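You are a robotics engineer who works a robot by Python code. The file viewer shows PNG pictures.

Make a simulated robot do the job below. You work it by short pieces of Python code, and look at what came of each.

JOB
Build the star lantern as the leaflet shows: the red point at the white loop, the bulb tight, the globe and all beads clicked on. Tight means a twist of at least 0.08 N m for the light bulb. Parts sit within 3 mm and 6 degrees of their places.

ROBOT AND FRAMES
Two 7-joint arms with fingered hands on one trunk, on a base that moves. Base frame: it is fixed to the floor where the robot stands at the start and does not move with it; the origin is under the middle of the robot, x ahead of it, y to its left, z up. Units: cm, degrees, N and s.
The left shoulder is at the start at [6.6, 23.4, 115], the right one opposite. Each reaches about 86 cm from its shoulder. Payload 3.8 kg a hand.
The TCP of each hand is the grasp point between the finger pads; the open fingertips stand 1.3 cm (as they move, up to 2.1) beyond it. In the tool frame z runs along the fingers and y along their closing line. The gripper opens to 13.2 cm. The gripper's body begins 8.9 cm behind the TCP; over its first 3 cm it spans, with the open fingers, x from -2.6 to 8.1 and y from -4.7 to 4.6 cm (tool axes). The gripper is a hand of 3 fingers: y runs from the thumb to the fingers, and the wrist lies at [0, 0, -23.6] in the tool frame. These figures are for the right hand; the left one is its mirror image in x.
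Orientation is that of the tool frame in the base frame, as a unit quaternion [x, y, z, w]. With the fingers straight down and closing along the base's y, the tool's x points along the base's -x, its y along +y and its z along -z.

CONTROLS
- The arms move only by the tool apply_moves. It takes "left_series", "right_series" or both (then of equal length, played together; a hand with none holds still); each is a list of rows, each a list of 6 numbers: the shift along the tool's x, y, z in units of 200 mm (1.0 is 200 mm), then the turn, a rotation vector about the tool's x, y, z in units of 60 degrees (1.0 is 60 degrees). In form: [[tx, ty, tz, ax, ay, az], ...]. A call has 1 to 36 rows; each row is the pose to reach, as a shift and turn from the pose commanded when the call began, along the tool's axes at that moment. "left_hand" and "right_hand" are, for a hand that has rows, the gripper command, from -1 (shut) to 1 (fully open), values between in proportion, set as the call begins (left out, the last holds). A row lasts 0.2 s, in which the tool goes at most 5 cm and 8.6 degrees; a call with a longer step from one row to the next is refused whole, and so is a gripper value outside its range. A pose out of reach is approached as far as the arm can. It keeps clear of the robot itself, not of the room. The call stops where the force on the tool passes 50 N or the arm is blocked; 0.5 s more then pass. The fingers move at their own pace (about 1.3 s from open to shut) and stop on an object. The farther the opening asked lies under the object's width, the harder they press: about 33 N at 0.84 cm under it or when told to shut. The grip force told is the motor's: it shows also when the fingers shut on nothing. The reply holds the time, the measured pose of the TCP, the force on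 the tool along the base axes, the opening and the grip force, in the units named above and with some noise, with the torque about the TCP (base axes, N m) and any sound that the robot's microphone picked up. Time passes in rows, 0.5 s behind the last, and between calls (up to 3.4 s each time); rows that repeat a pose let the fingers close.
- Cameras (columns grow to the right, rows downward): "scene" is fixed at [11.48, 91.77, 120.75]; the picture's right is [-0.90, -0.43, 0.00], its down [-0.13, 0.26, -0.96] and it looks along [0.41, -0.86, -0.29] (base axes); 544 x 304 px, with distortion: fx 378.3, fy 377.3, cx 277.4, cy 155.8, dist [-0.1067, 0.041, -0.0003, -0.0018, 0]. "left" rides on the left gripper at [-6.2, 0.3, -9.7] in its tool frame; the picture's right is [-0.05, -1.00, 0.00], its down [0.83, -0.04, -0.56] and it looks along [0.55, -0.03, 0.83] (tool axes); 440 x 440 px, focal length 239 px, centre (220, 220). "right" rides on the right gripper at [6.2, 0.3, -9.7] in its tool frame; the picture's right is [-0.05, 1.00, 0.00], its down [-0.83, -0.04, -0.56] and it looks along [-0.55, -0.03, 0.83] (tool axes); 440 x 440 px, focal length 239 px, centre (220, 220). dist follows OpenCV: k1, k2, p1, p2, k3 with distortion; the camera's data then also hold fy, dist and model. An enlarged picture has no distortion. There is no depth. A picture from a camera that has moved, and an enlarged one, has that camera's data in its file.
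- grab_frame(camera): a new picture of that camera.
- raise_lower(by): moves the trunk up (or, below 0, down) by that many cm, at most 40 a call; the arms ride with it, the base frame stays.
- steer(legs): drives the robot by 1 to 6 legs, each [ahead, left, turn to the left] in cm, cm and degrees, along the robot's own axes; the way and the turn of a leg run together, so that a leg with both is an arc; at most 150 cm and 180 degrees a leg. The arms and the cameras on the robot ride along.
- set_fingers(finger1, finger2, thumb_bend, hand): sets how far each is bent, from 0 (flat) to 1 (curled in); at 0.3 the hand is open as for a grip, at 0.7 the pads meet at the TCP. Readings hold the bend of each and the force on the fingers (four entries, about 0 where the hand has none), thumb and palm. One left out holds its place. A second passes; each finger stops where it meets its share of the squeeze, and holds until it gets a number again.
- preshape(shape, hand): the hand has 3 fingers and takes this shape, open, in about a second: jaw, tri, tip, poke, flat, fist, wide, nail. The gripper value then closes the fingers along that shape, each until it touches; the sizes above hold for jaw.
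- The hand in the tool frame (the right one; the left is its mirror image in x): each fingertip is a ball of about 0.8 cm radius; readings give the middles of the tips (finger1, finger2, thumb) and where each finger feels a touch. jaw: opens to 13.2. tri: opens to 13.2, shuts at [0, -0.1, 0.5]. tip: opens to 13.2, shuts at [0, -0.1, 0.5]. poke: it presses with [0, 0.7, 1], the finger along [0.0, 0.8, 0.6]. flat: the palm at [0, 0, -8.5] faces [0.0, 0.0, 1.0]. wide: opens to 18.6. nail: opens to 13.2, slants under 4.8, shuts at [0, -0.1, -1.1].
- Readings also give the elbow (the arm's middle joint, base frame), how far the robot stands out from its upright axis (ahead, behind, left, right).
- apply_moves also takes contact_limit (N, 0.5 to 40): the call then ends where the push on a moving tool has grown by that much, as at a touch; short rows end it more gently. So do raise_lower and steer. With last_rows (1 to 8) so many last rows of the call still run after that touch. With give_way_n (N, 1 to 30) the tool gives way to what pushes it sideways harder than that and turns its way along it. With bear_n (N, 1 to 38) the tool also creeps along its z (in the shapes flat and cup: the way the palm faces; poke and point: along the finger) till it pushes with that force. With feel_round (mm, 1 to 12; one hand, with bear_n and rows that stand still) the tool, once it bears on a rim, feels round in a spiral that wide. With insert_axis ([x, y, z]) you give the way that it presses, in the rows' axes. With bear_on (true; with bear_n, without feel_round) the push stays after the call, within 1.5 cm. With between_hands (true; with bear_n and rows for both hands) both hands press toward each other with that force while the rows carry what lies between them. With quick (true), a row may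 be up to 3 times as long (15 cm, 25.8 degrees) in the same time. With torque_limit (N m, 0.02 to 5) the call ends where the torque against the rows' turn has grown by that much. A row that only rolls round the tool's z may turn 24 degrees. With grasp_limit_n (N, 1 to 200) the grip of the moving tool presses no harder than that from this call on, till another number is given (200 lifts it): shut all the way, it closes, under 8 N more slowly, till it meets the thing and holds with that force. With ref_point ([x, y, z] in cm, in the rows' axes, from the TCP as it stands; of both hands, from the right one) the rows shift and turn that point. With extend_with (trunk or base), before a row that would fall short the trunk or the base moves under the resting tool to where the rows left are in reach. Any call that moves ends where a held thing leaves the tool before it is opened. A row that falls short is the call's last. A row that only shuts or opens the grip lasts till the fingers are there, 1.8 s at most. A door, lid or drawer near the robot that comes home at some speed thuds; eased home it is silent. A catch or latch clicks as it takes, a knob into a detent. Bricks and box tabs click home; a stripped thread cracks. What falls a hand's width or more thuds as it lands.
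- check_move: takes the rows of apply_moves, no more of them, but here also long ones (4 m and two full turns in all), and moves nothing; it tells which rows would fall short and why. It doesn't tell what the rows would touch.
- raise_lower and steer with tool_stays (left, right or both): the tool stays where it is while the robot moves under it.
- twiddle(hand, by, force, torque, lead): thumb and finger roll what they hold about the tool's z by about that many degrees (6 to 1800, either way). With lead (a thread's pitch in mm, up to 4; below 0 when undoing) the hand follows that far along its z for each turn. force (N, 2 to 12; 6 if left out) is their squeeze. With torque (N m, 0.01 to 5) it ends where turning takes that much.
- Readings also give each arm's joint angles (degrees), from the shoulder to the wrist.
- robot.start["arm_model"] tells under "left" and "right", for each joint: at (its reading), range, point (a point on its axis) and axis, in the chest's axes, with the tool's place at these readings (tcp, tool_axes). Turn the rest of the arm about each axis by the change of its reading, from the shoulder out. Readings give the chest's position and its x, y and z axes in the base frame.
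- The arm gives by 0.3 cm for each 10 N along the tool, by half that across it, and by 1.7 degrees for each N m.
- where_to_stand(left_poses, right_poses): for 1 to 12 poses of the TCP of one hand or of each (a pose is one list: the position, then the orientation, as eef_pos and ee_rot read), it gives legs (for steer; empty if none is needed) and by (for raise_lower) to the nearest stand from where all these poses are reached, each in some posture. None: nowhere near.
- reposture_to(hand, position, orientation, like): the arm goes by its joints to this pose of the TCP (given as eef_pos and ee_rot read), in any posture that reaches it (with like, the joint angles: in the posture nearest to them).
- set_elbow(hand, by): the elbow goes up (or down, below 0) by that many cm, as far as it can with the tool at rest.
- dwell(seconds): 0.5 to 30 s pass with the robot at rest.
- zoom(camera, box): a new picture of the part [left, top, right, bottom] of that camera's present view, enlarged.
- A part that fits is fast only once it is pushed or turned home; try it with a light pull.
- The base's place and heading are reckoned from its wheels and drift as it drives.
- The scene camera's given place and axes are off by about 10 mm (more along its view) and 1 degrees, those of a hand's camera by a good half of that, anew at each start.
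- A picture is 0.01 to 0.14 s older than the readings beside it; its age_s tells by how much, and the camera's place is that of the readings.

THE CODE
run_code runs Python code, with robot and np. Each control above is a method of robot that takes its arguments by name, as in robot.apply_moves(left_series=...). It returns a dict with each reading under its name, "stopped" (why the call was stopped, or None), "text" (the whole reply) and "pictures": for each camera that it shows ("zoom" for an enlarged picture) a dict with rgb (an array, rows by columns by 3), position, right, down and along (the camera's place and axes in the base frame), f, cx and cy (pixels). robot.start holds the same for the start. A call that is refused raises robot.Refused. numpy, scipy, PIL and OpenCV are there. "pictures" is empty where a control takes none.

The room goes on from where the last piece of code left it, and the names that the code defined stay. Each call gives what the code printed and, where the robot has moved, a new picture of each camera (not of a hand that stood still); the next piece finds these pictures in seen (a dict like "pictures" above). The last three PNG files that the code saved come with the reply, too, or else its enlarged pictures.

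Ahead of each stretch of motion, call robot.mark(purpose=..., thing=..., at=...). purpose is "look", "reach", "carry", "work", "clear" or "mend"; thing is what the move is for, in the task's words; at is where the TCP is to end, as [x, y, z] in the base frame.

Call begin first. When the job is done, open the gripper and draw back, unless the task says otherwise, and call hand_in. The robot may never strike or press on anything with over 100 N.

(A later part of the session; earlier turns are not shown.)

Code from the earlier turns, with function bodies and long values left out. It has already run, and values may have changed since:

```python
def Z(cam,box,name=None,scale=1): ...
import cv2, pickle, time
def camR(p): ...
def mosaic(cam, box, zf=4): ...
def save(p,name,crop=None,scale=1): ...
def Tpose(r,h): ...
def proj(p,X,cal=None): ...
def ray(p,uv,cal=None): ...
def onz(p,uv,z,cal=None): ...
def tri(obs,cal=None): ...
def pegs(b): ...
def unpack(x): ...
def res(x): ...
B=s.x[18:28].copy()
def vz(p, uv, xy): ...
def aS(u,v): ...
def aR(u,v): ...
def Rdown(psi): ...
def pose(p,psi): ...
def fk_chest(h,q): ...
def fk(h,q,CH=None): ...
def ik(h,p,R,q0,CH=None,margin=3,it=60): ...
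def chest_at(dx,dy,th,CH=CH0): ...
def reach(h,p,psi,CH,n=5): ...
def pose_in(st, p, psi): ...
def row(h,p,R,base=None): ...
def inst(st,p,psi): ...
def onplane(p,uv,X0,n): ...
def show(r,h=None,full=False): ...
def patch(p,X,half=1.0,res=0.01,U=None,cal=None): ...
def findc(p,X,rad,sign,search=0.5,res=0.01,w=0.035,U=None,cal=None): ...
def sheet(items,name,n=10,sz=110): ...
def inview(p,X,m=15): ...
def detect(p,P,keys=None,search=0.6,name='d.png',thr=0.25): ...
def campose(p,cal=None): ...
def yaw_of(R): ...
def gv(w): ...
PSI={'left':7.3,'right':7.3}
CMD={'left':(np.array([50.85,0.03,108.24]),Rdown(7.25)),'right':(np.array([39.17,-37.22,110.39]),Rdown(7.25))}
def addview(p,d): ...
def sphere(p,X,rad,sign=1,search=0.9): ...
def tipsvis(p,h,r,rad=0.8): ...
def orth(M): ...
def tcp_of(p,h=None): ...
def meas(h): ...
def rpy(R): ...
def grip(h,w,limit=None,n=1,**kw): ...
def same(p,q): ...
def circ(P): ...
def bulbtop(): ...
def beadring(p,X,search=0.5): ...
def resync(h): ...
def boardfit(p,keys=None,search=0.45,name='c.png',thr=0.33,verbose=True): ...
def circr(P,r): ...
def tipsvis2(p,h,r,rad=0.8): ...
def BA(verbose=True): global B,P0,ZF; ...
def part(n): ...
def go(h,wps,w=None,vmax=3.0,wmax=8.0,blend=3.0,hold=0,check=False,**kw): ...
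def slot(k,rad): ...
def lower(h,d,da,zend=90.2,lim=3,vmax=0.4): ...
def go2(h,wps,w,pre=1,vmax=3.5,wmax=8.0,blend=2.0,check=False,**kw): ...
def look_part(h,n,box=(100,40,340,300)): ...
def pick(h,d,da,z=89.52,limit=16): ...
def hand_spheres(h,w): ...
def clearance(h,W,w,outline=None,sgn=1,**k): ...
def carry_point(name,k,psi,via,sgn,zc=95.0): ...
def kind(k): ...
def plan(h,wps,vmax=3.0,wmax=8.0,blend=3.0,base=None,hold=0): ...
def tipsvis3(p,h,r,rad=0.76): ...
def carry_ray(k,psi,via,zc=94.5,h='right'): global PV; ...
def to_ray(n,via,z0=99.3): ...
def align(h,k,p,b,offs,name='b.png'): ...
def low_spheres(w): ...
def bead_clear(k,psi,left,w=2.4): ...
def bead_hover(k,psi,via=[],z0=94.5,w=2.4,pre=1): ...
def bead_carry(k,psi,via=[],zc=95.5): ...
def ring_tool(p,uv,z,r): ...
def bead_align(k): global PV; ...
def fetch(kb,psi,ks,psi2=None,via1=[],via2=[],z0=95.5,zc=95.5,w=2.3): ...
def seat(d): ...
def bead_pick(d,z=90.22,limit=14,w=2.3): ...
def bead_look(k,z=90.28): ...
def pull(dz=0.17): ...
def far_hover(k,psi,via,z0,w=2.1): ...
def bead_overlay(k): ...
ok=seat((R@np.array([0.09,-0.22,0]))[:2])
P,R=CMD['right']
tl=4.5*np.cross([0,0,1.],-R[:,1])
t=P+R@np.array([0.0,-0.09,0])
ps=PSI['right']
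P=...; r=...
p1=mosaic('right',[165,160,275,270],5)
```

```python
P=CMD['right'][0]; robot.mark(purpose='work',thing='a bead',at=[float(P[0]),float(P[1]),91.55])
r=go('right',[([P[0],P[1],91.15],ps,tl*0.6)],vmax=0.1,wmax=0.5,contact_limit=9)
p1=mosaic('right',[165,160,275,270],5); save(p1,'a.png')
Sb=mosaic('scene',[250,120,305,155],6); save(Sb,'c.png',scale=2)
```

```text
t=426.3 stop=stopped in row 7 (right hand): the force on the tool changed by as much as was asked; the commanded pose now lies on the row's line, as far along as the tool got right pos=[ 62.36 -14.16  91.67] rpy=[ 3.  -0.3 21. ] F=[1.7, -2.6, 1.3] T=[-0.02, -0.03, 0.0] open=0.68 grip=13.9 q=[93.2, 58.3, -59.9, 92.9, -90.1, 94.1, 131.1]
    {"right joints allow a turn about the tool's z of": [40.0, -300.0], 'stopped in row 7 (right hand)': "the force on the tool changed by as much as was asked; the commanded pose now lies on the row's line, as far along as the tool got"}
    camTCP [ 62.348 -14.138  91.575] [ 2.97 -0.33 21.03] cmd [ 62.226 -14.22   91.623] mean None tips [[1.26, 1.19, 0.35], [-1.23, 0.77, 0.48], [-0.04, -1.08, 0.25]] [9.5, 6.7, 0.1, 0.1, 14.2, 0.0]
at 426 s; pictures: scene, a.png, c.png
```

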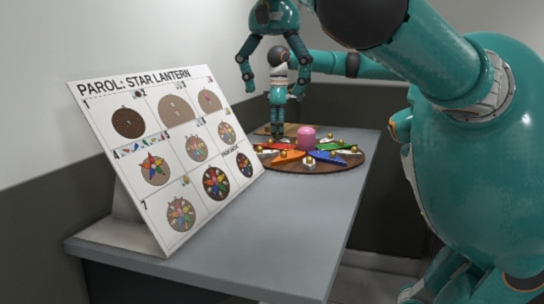

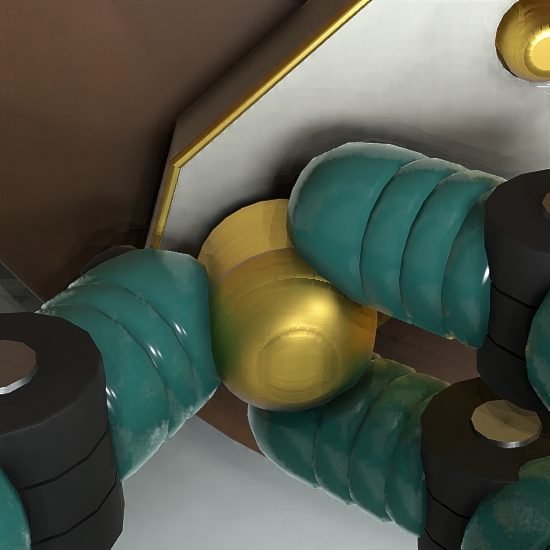

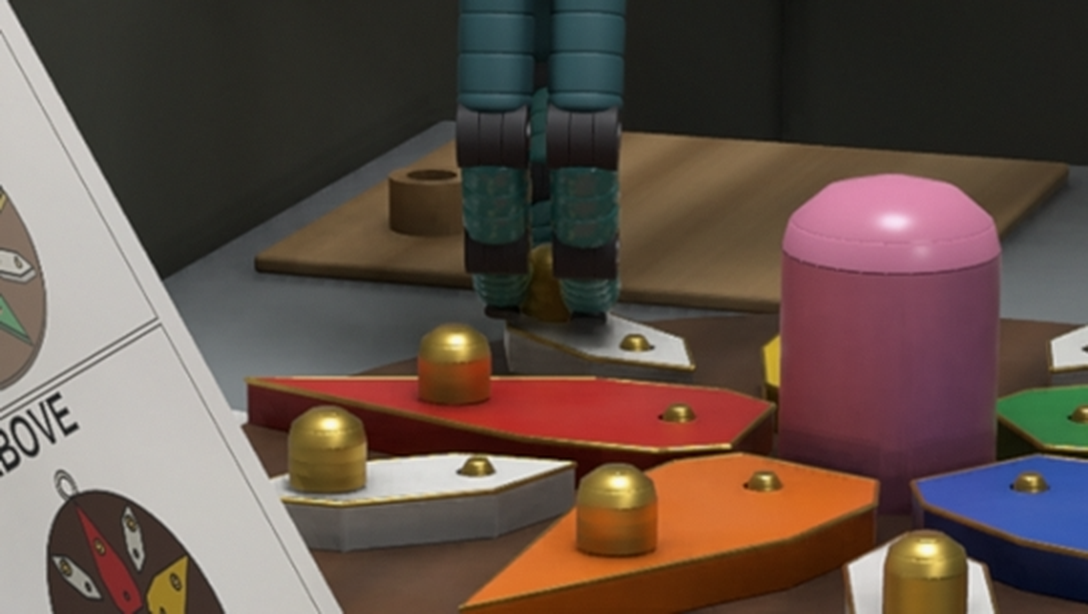

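```python
P=CMD['right'][0]; robot.mark(purpose='mend',thing='a bead',at=[float(P[0]),float(P[1]+0.06),91.85])
r=go2('right',[([P[0]-0.02,P[1]+0.07,91.87],ps)],2.0,vmax=0.2,wmax=1.5)
p1=mosaic('right',[165,160,275,270],5); P,R=tcp_of(p1)
pf=mosaic('right',[150,60,440,260],3); b,_=boardfit(pf,keys=['9i','0i'],thr=0.25); pg=pegs(b)['9o']; print('peg in tool',R.T@(pg-P))
im=p1['rgb'].copy(); a=np.linspace(0,2*np.pi,90); dz=b[3]-B[3]
for z,rad,col in ((90.25,0.88,(0,255,255)),(91.25,0.88,(255,255,255)),(91.9,0.41,(255,0,255))):
    X=np.r_[pg[:2],z+dz]+rad*np.c_[np.cos(a),np.sin(a),0*a]
    for u,v in proj(p1,X)[::2]: cv2.circle(im,(int(u),int(v)),1,col,-1)
save(im,'a.png',scale=1.4)
Sb=mosaic('scene',[250,120,305,155],6); save(Sb,'b.png',scale=2)
```

```text
t=428.3 stop=None right pos=[ 62.23 -14.02  91.9 ] rpy=[-0.9 -0.2 21. ] F=[0.5, -0.1, -0.7] T=[0.01, 0.0, 0.0] open=1.94 grip=0.0 q=[95.0, 56.9, -61.7, 93.5, -92.2, 96.3, 133.3]
    {"right joints allow a turn about the tool's z of": [40.0, -300.0]}
    camTCP [ 62.102 -14.096  91.652] [-1.02 -0.14 20.99] cmd [ 62.206 -14.15   91.87 ] tips [[1.22, 1.83, 0.51], [-1.24, 1.85, 0.53], [-0.01, -1.81, 0.33]]
board [-0.156 -0.136 -0.045 -0.09 ] n 2 ['9i', '0i'] rms 0.003
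peg in tool [0.113 0.113 0.645]
at 428 s; pictures: scene, right, c.png, a.png, b.png
```

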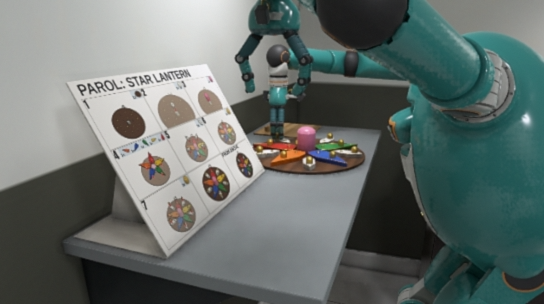

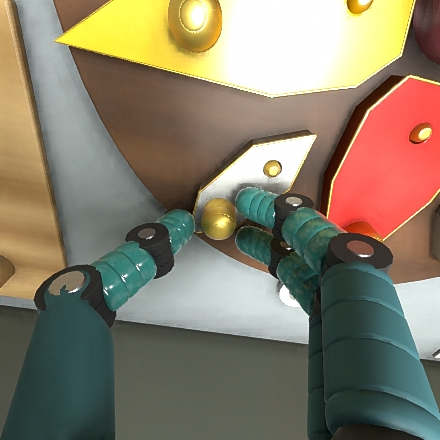

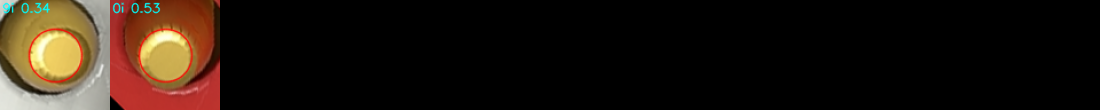

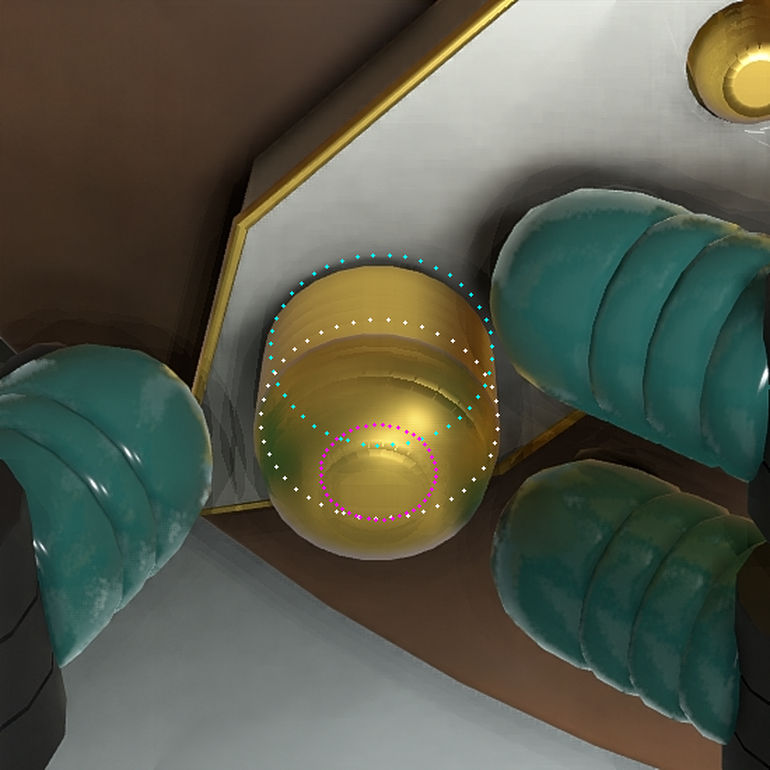

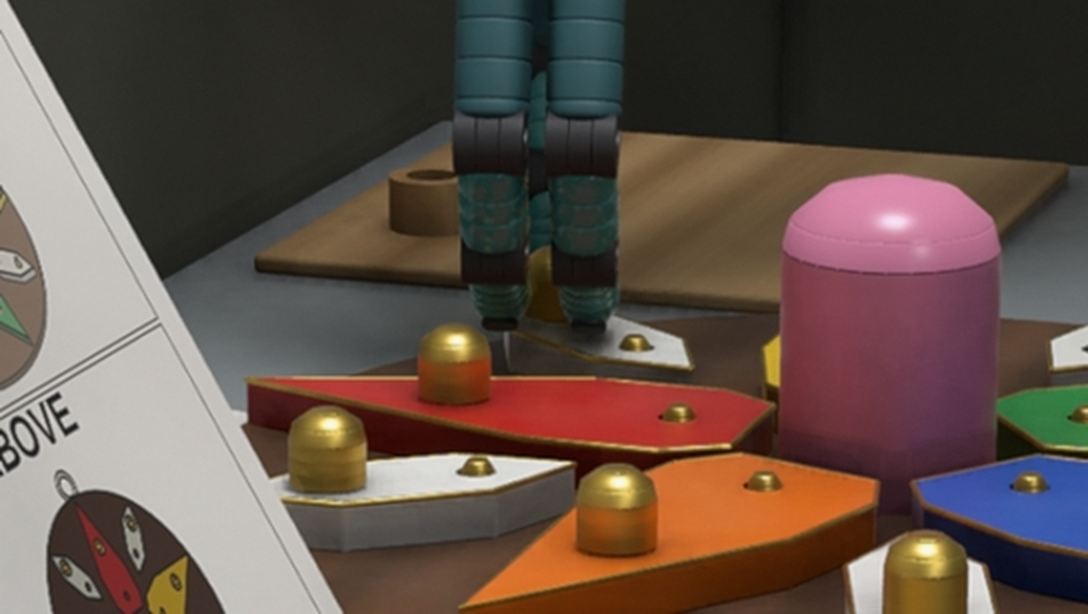

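```python
print(CMD['right'][0], PSI)
r=robot.grab_frame(camera='right')
p=r['pictures']['right']
print(p['position'])
z=robot.zoom(camera='right',box=[140,140,300,300])
print(z['text'][:1500])
```

```text
[ 62.206 -14.15   91.87 ] {'left': np.float64(99.0), 'right': np.float64(21.0)}
[ 56.11 -15.91 101.37]
2.75 times; it has an f, cx and cy of its own
at 428 s; pictures: 1258_zoom.png
```

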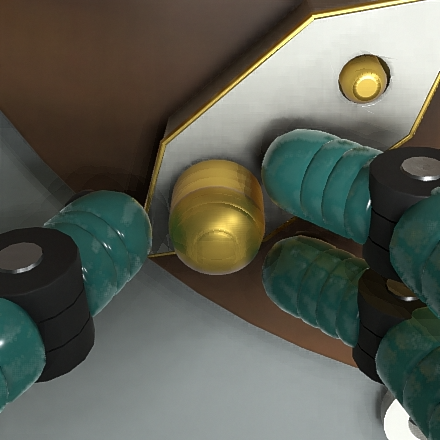

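```python
m=mosaic('scene',[245,105,375,180],6); save(m,'s.png')
q=mosaic('right',[170,170,270,270],6); save(q,'r.png')
M=meas('right'); print(M[0],rpy(M[1]))
print(q['f'],q['cx'],q['cy'],q['rgb'].shape)
```

```text
[ 62.102 -14.096  91.652] [-1.017 -0.143 20.993]
1433.3 300.1 300.1 (600, 600, 3)
at 428 s; pictures: s.png, r.png
```

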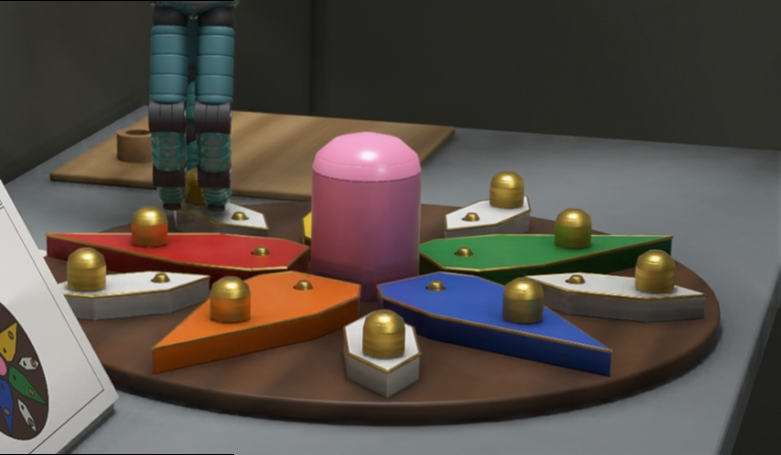

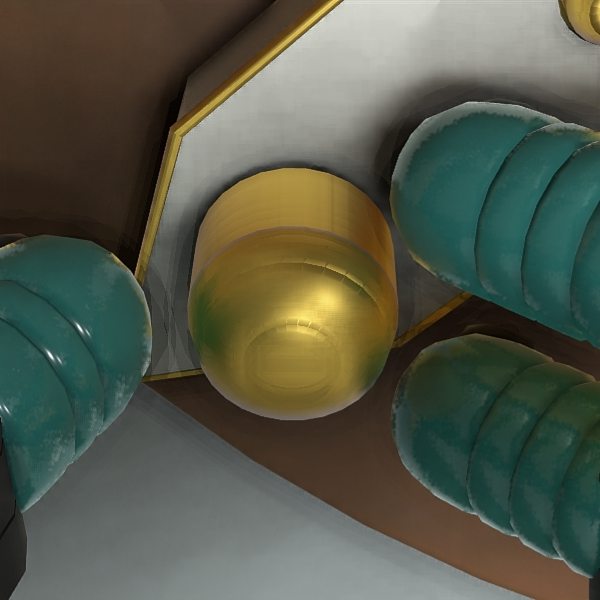

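```python
P,R=CMD['right']
T=P+R[:,1]*(-0.11)+np.array([0,0,0.15])
robot.mark(purpose='mend',thing='the last bead',at=[float(v) for v in T])
r=go('right',[(T,21)],vmax=0.4)
r=grip('right',0,limit=14,n=2)
print(r.get('heard'))
q=mosaic('right',[170,170,270,270],6); save(q,'r.png')
```

```text
t=428.7 stop=None right pos=[ 62.3  -14.21  91.89] rpy=[-1.  -0.2 21.1] F=[-0.4, 0.4, 0.6] T=[0.0, 0.02, 0.01] open=1.94 grip=0.1 q=[95.1, 57.0, -61.6, 93.4, -92.1, 96.4, 133.1]
    {"right joints allow a turn about the tool's z of": [40.0, -300.0]}
    camTCP [ 62.377 -14.107  91.95 ] [-0.93 -0.22 21.08] cmd [ 62.245 -14.253  92.02 ] mean None tips [[1.22, 1.83, 0.51], [-1.24, 1.85, 0.53], [-0.01, -1.81, 0.33]] [0.0, 0.1, 0.0, 0.0, 0.0, 0.0]
t=430.0 stop=None right pos=[ 62.3  -14.23  91.89] rpy=[-1.  -0.2 21.1] F=[1.2, 0.2, 0.7] T=[-0.03, 0.05, 0.04] open=0.68 grip=10.4 q=[95.1, 57.0, -61.6, 93.4, -92.1, 96.4, 133.1]
    {"right joints allow a turn about the tool's z of": [40.0, -300.0]}
    camTCP [ 62.374 -14.122  91.948] [-0.94 -0.2  21.06] tips [[1.2, 1.31, 0.57], [-1.17, 1.07, 0.51], [0.02, -1.3, 0.37]] [5.4, 3.9, 0.0, 0.0, 9.0, 0.0]
None
at 430 s; pictures: scene, right, r.png
```

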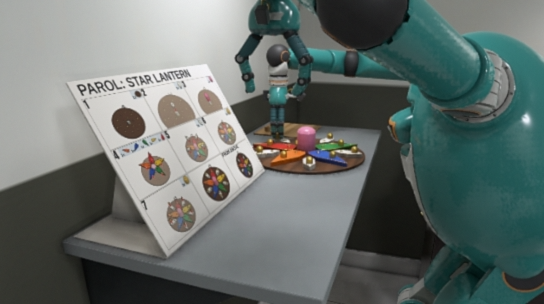

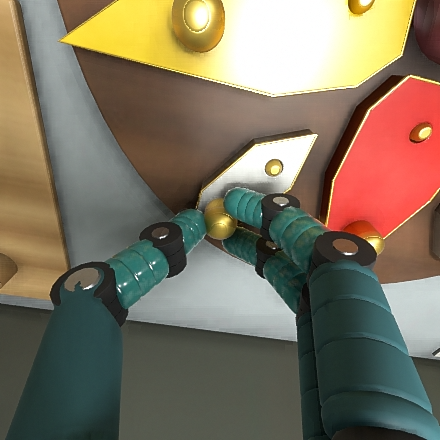

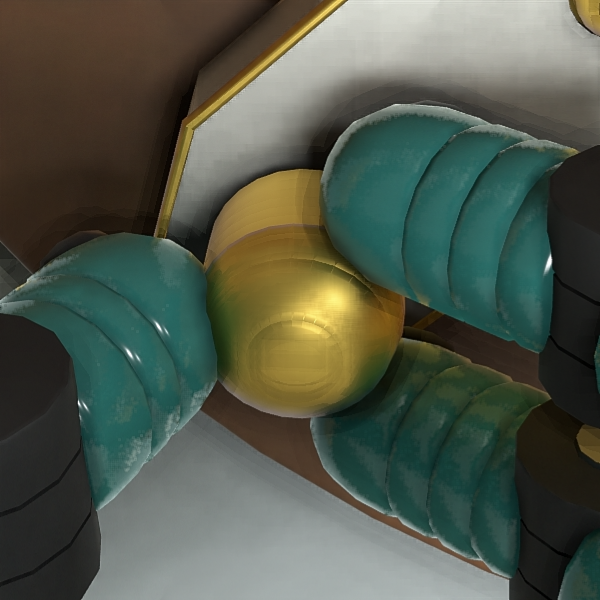

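```python
P=CMD['right'][0]
robot.mark(purpose='work',thing='the last bead',at=[float(P[0]),float(P[1]),91.6])
r=go('right',[([P[0],P[1],91.3],21)],vmax=0.12,contact_limit=8)
print('heard',r.get('heard')); print(r['text'][:600])
q=mosaic('right',[170,170,270,270],6); save(q,'r.png')
```

```text
t=431.6 stop=None right pos=[ 62.41 -14.11  91.55] rpy=[-0.9 -0.3 21. ] F=[-0.1, -0.9, 7.4] T=[0.01, 0.1, -0.06] open=0.75 grip=14.0 q=[94.7, 57.0, -61.6, 93.4, -92.3, 96.0, 133.1]
    {"right joints allow a turn about the tool's z of": [40.0, -300.0], 'heard': 'snap'}
    camTCP [ 62.184 -14.211  91.571] [-0.91 -0.32 20.96] cmd [ 62.245 -14.253  91.3  ] mean None tips [[1.14, 1.18, 0.45], [-1.2, 1.02, 0.49], [0.06, -1.15, 0.4]] [13.7, 5.9, 0.1, 0.0, 14.6, 0.0]
heard snap
t: 431.6
left_eef_pos: [41.83, 30.08, 112.0]
left_ee_rot: [0.76, -0.65, 0.002, -0.002]
left_contact_force: [-0.3, -0.1, -0.3]
left_torque: [0.0, -0.01, 0.01]
left_opening: 6.99
left_grasp_force: 0.0
left_shape: jaw
left_bend: [0.49, 0.48, 0.48]
left_finger forces: [0.1, 0.0, 0.0, 0.1, 0.0, 0.0]
left_fingertips: [[-1.2, 4.31, 0.52], [1.23, 4.41, 0.54], [0.05, -4.38, 0.39]]
left_joint angles: [112.0, 90.0, -54.6, 113.6, -61.7, 110.4, 58.7]
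left_elbow: [22.33, 49.22, 124.07]
right_eef_pos: [62.41, -14.11, 91.55]
right_ee_rot: [-0.182, 0.983, -0.007, 0.004]
right_contact_force: [-0.1, -0.9, 7.4]
r
at 432 s; pictures: scene, r.png
```

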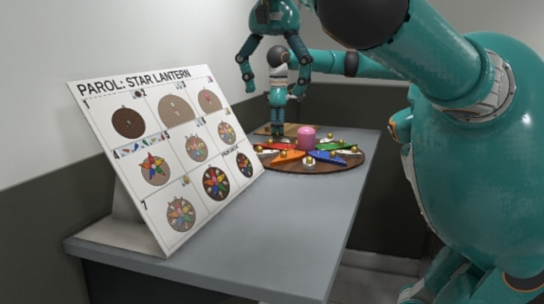

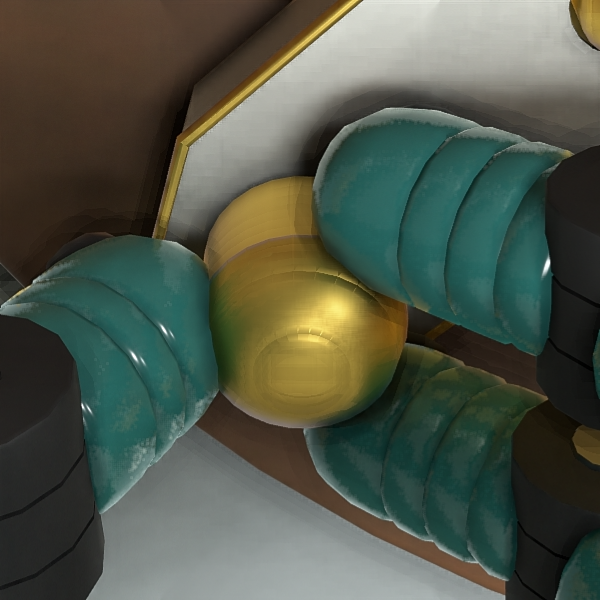

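```python
P=CMD['right'][0]
robot.mark(purpose='work',thing='the last bead',at=[float(P[0]),float(P[1]),91.8])
r=pull(0.14+7.4*0.04)
print(r.get('heard'),r.get('right_mean force'))
q=mosaic('right',[170,170,270,270],6); save(q,'r.png')
```

```text
t=432.7 stop=None right pos=[ 62.28 -14.07  91.68] rpy=[-1.  -0.3 21. ] F=[0.3, -0.1, -0.3] T=[-0.02, 0.01, 0.03] open=0.74 grip=13.6 q=[94.9, 57.0, -61.6, 93.5, -92.2, 96.3, 133.2]
    {"right joints allow a turn about the tool's z of": [40.0, -300.0]}
    camTCP [ 62.216 -13.937  91.756] [-0.88 -0.19 21.13] cmd [ 62.245 -14.253  91.786] mean [0.22, 0.02, 0.38] tips [[1.14, 1.18, 0.45], [-1.2, 1.02, 0.49], [0.06, -1.15, 0.4]] [8.8, 6.6, 0.0, 0.1, 12.8, 0.1]
None [0.22, 0.02, 0.38]
at 433 s; pictures: scene, r.png
```

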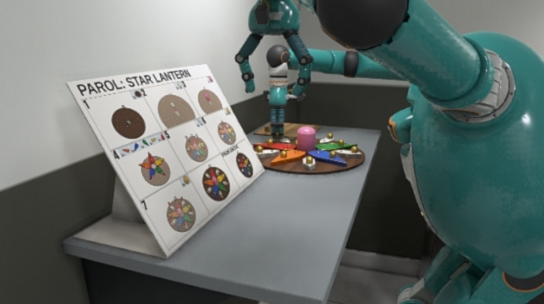

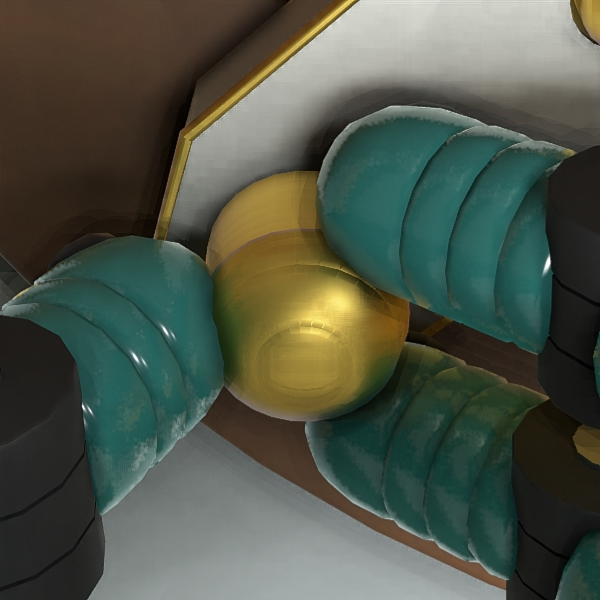

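```python
r=pull(0.10)
print(r.get('heard'),r.get('right_mean force'))
q=mosaic('right',[170,170,270,270],6); save(q,'r.png')
```

```text
t=433.6 stop=None right pos=[ 62.28 -14.08  91.72] rpy=[-1.  -0.3 21. ] F=[1.0, 1.1, 0.1] T=[-0.03, 0.04, -0.02] open=0.74 grip=13.9 q=[94.9, 57.0, -61.6, 93.5, -92.2, 96.3, 133.2]
    {"right joints allow a turn about the tool's z of": [40.0, -300.0]}
    camTCP [ 62.224 -13.938  91.794] [-0.88 -0.17 21.13] cmd [ 62.245 -14.253  91.936] mean [0.01, -0.01, 0.08] tips [[1.14, 1.18, 0.45], [-1.23, 1.09, 0.51], [0.06, -1.15, 0.4]] [8.8, 6.8, 0.1, 0.0, 11.9, 0.0]
None [0.01, -0.01, 0.08]
at 434 s; pictures: scene, r.png
```

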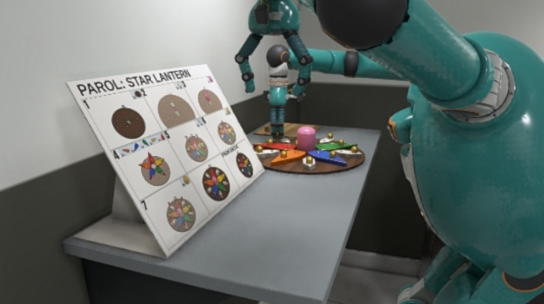

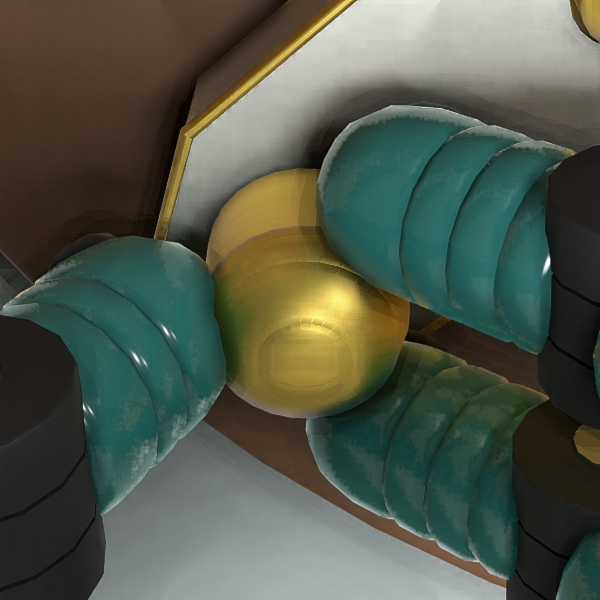

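```python
r=pull(0.13)
print(r.get('heard'),r.get('right_mean force'))
q=mosaic('right',[170,170,270,270],6); save(q,'r.png')
```

```text
t=435.3 stop=None right pos=[ 62.27 -14.19  91.83] rpy=[-1.  -0.2 21.1] F=[-1.1, -0.4, 0.0] T=[-0.03, 0.0, 0.0] open=0.68 grip=13.8 q=[95.1, 57.0, -61.5, 93.5, -92.1, 96.5, 133.2]
    {"right joints allow a turn about the tool's z of": [40.0, -300.0]}
    camTCP [ 62.24  -14.168  91.896] [-0.93 -0.18 21.11] cmd [ 62.245 -14.253  92.116] mean [-0.56, 0.18, -0.11] tips [[1.22, 1.22, 0.54], [-1.23, 1.09, 0.51], [0.06, -1.15, 0.4]] [9.0, 6.6, 0.1, 0.0, 10.6, 0.1]
None [-0.56, 0.18, -0.11]
at 435 s; pictures: scene, r.png
```

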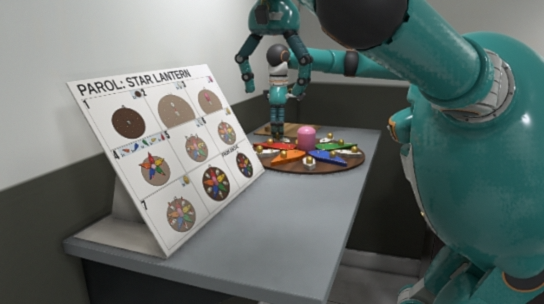

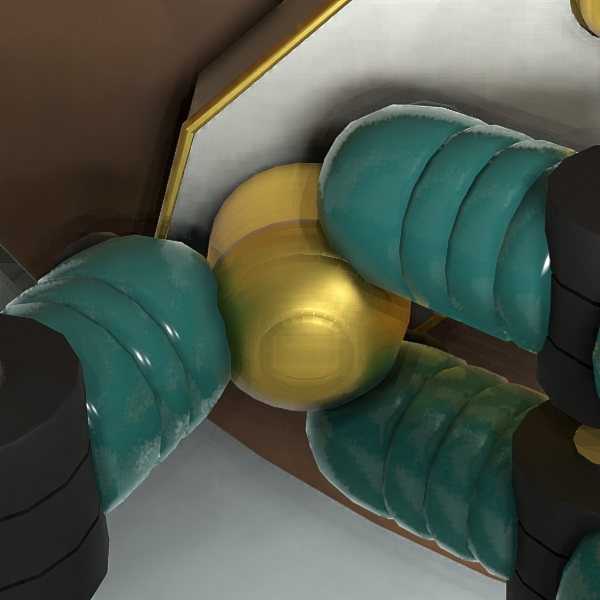

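```python
P=CMD['right'][0]
robot.mark(purpose='work',thing='the last bead',at=[float(P[0]),float(P[1]),91.6])
r=go2('right',[([P[0],P[1],91.58],21)],1.4,pre=1,vmax=0.2,contact_limit=3)
print(r.get('heard'))
q=mosaic('right',[170,170,270,270],6); save(q,'r.png')
```

```text
t=435.9 stop=stopped in row 1 (right hand): the force on the tool changed by as much as was asked; the commanded pose now lies on the row's line, as far along as the tool got right pos=[ 62.29 -14.17  91.87] rpy=[-0.9 -0.2 21.1] F=[-0.3, 0.6, -0.2] T=[0.01, 0.03, 0.0] open=0.99 grip=0.0 q=[95.1, 57.0, -61.5, 93.4, -92.1, 96.5, 133.1]
    {"right joints allow a turn about the tool's z of": [40.0, -300.0], 'stopped in row 1 (right hand)': "the force on the tool changed by as much as was asked; the commanded pose now lies on the row's line, as far along as the tool got"}
    camTCP [ 62.255 -14.144  91.938] [-0.9  -0.3  21.12] cmd [ 62.255 -14.144  91.938] tips [[1.14, 1.47, 0.65], [-1.24, 1.31, 0.61], [0.02, -1.46, 0.36]]
None
at 436 s; pictures: scene, r.png
```

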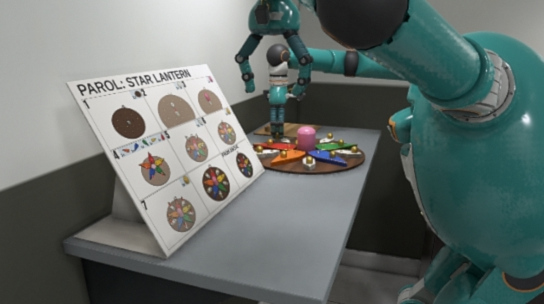

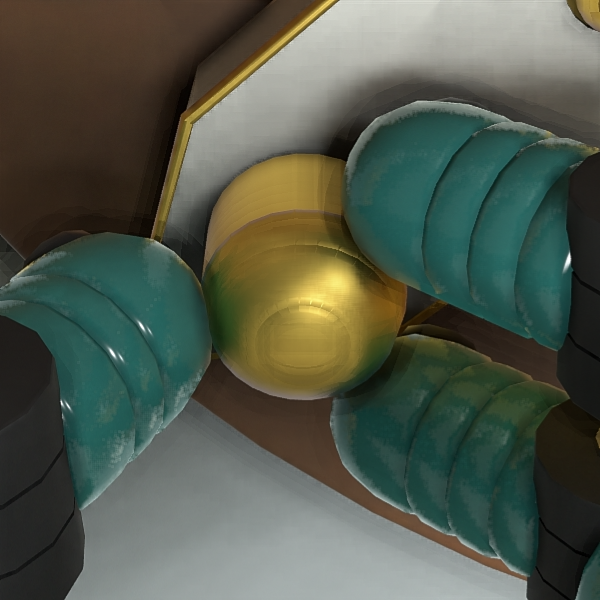

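```python
CMD['right']=(np.array([62.245,-14.253,92.116]),R.copy()); PSI['right']=21.0
P=CMD['right'][0]
r=go('right',[([P[0],P[1],91.62],21)],w=1.35,vmax=0.2)
r=grip('right',0,limit=14,n=2)
print(r.get('heard'),r.get('right_mean force'))
q=mosaic('right',[170,170,270,270],6); save(q,'r.png')
```

```text
t=436.8 stop=None right pos=[ 62.29 -14.13  91.74] rpy=[-0.9 -0.2 20.9] F=[0.2, 0.1, 3.8] T=[0.05, 0.05, -0.03] open=1.39 grip=0.0 q=[94.8, 57.0, -61.6, 93.5, -92.3, 96.1, 133.1]
    {"right joints allow a turn about the tool's z of": [40.0, -300.0]}
    camTCP [ 62.213 -14.07   91.701] [-0.8  -0.24 21.05] cmd [ 62.245 -14.253  91.62 ] mean None tips [[1.24, 1.6, 0.6], [-1.2, 1.35, 0.43], [0.0, -1.51, 0.31]] [3.6, 0.2, 0.1, 0.0, 0.4, 0.0]
t=437.7 stop=None right pos=[ 62.25 -14.09  91.58] rpy=[-0.9 -0.2 20.9] F=[0.1, 1.1, 3.8] T=[0.07, 0.08, -0.05] open=0.88 grip=13.8 q=[94.7, 57.0, -61.6, 93.5, -92.3, 96.1, 133.1]
    {"right joints allow a turn about the tool's z of": [40.0, -300.0]}
    camTCP [ 62.179 -14.061  91.607] [-0.84 -0.2  21.03] tips [[1.23, 1.2, 0.54], [-1.22, 0.97, 0.53], [0.07, -1.32, 0.37]] [10.1, 6.2, 0.0, 0.0, 11.6, 0.0]
None [-0.56, 1.06, 3.32]
at 438 s; pictures: scene, right, r.png
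```

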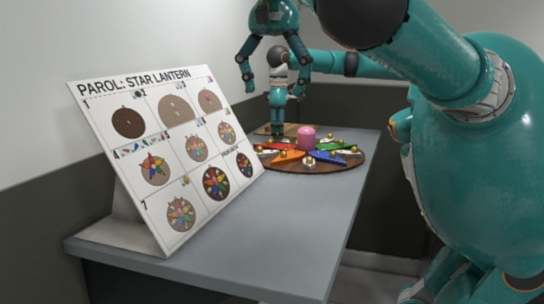

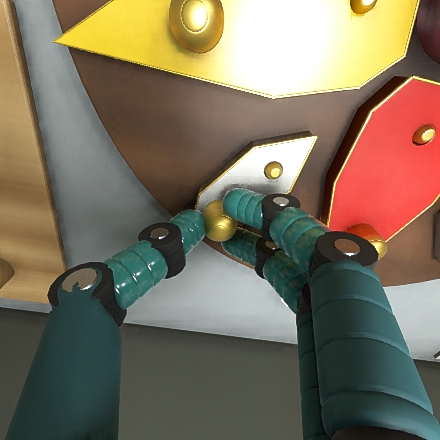

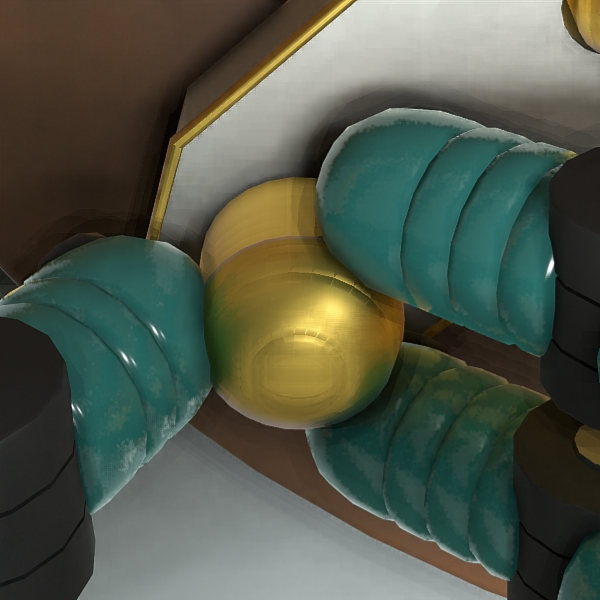

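```python
r=pull(0.33)
print(r.get('heard'),r.get('right_mean force'))
q=mosaic('right',[170,170,270,270],6); save(q,'r.png')
```

```text
t=438.8 stop=None right pos=[ 62.27 -14.1   91.81] rpy=[-0.9 -0.1 21. ] F=[-0.4, 0.7, -4.4] T=[-0.01, 0.0, -0.01] open=0.83 grip=14.1 q=[94.9, 56.9, -61.6, 93.5, -92.3, 96.3, 133.2]
    {"right joints allow a turn about the tool's z of": [40.0, -300.0]}
    camTCP [ 62.213 -14.172  91.714] [-1.01 -0.16 21.  ] cmd [ 62.245 -14.253  92.   ] mean [0.68, 0.27, -3.67] tips [[1.23, 1.2, 0.54], [-1.22, 0.97, 0.53], [0.02, -1.29, 0.41]] [6.5, 5.9, 0.0, 0.1, 10.9, 0.0]
None [0.68, 0.27, -3.67]
at 439 s; pictures: scene, r.png
```

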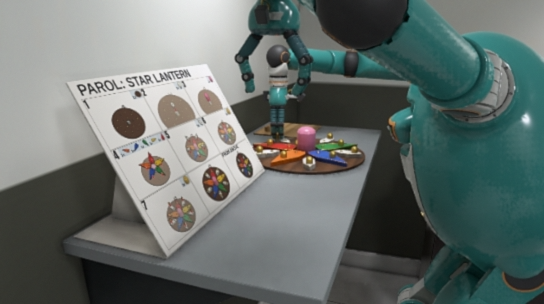

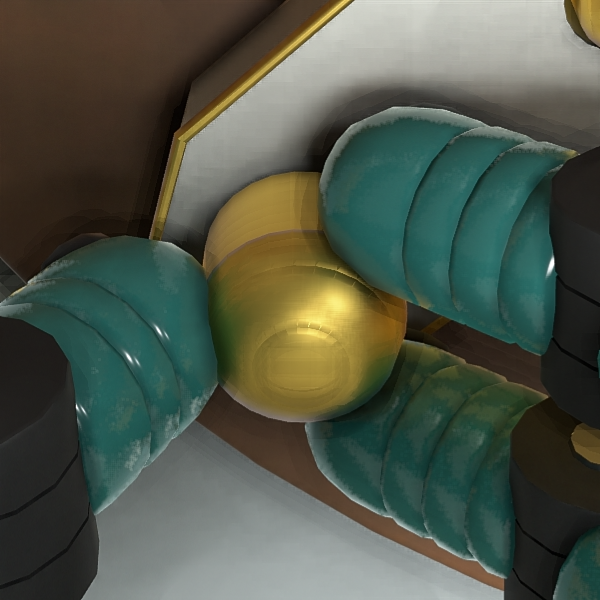

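```python
P=CMD['right'][0]
W=[([P[0],P[1],97.0],21),([58,-19,104],35),([46,-31,109],60)]
print(clearance('right',W,5.0,vmax=3.5,blend=2.5))
ok=go2('right',W,5.0,pre=1,vmax=3.5,blend=2.5,check=True)
rows,end,ps=plan('right',W,3.5,8.0,2.5); print(np.round(np.array(rows)[:4]*20,2)[:,:3], ok)
```

```text
globe [ 5.6  5.7  6.   6.2  6.5  7.5  8.9 10.2 11.5 13.4 15.5 17.5 19.3 20.6 21.5] min 5.63 wall 12.7 leaflet 20.48
(np.float64(5.62980457716634), np.float64(12.719927303019666), np.float64(20.482108855705636))
15 every row is in reach
right fingertips at the last pose, as now bent (base frame): [[44.3, -31.1, 108.3], [45.6, -29.1, 108.3], [46.9, -31.2, 108.4]]
[[ 0.    0.   -0.92]
 [ 0.   -0.   -2.66]
 [ 0.4  -0.21 -4.91]
 [ 1.59 -0.82 -6.97]] True
at 439 s; pictures: scene
```

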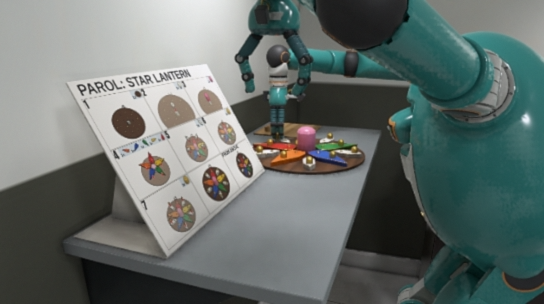

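```python
robot.mark(purpose='clear',thing='the last bead',at=[46.0,-31.0,109.0])
r=go2('right',W,5.0,pre=1,vmax=3.5,blend=2.5)
print(r.get('heard'))
m=mosaic('scene',[245,105,375,180],6); save(m,'s.png',scale=1.5)
lf=mosaic('scene',[70,60,275,255],4); save(lf,'leaf.png')
pl=robot.grab_frame(camera='left')['pictures']['left']; save(pl,'l.png',scale=1.5)
```

```text
t=445.1 stop=None right pos=[ 45.82 -30.57 108.65] rpy=[-1.1  0.4 59.9] F=[0.8, 0.1, -0.6] T=[-0.01, -0.02, 0.01] open=5.0 grip=0.0 q=[102.2, 100.5, -49.2, 123.6, -61.2, 105.5, 91.7]
    {"right joints allow a turn about the tool's z of": [80.0, -260.0]}
    camTCP [ 45.818 -30.709 108.794] [-1.19  0.41 59.94] cmd [ 46. -31. 109.] tips [[1.13, 3.25, 0.46], [-1.24, 3.34, 0.58], [0.02, -3.42, 0.39]]
None
at 445 s; pictures: scene, right, s.png, leaf.png, l.png
```

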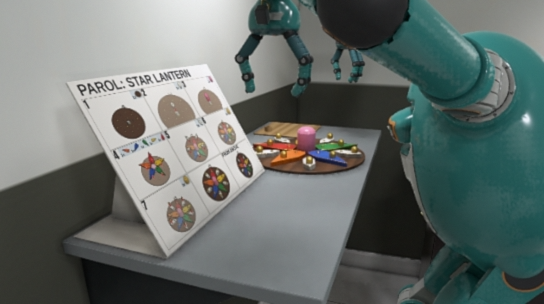

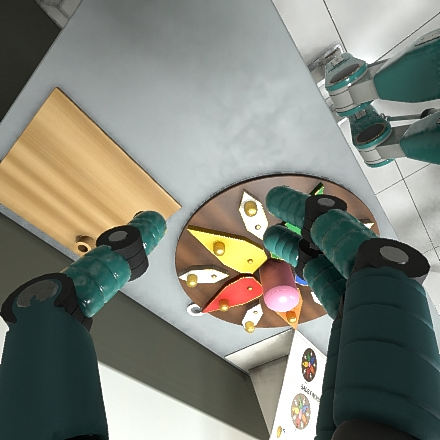

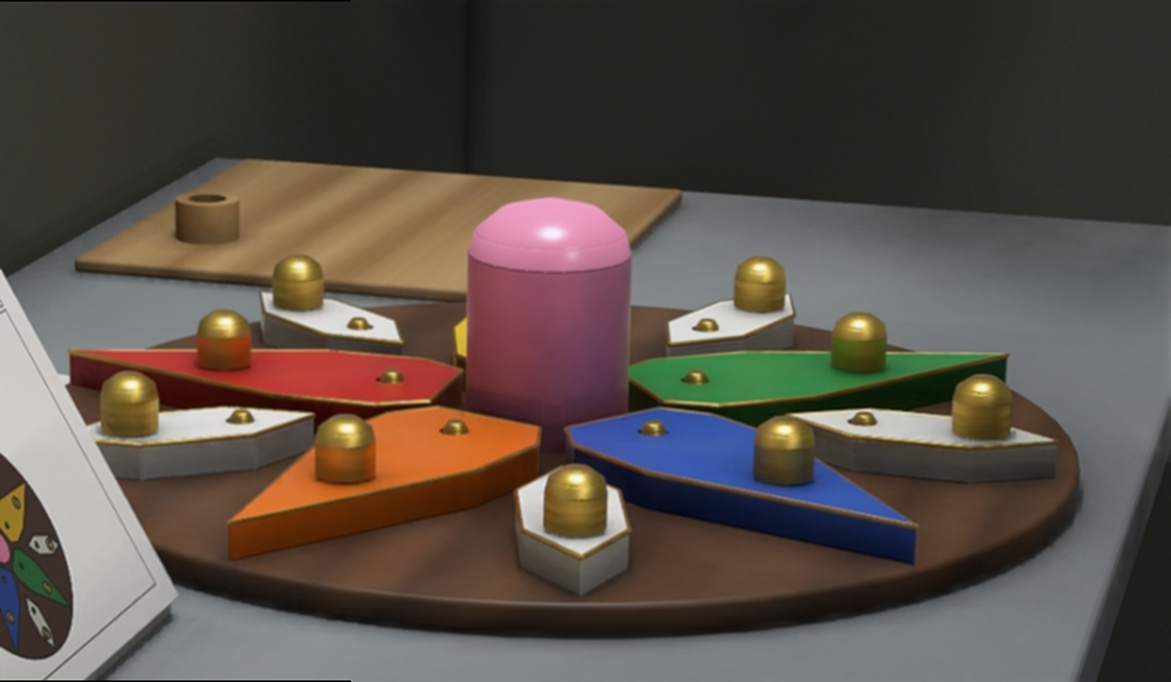

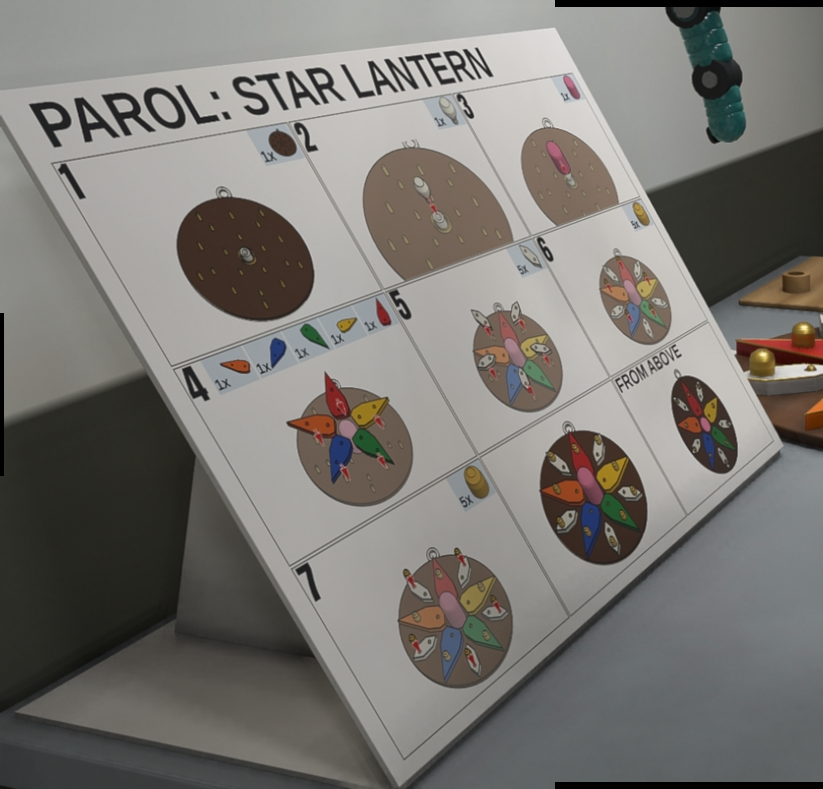

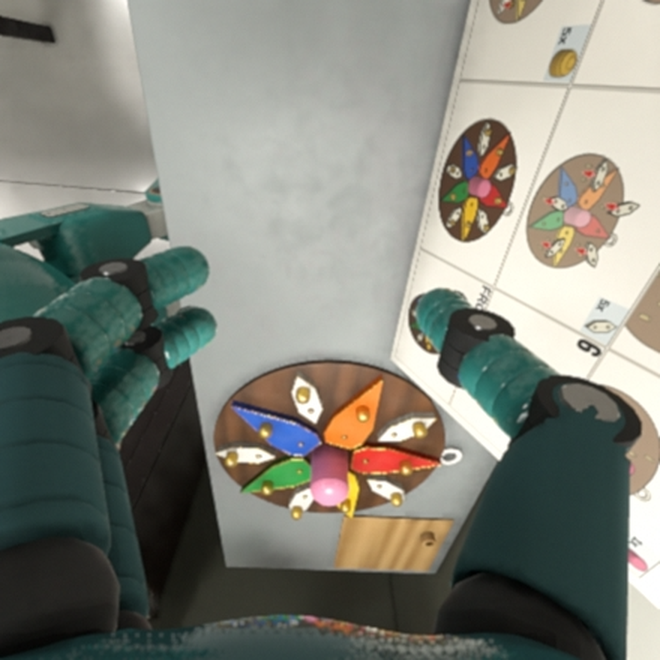

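```python
a=mosaic('left',[135,232,315,352],5); save(a,'a.png')
b=mosaic('right',[170,165,330,340],5); save(b,'b.png')
```

```text
at 445 s; pictures: a.png, b.png
```

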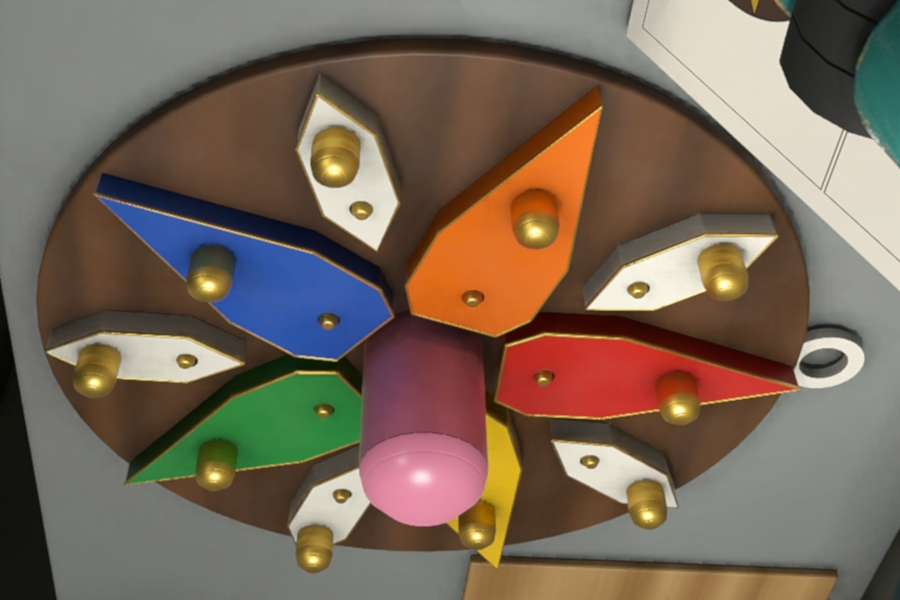

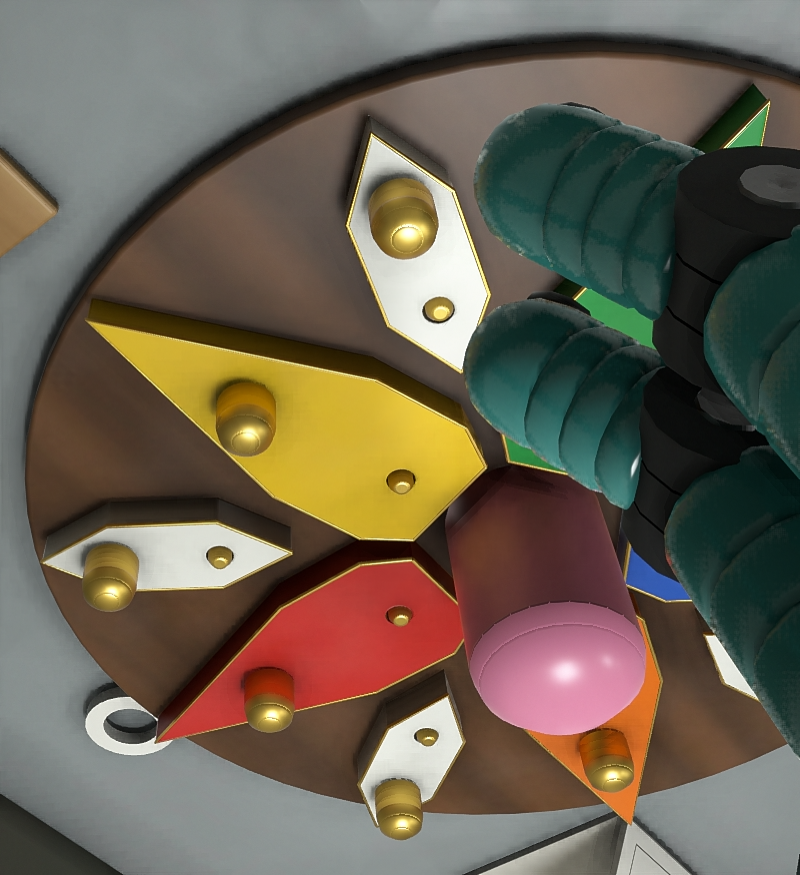

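Request:
hand_in()

```text
Handed in.
```

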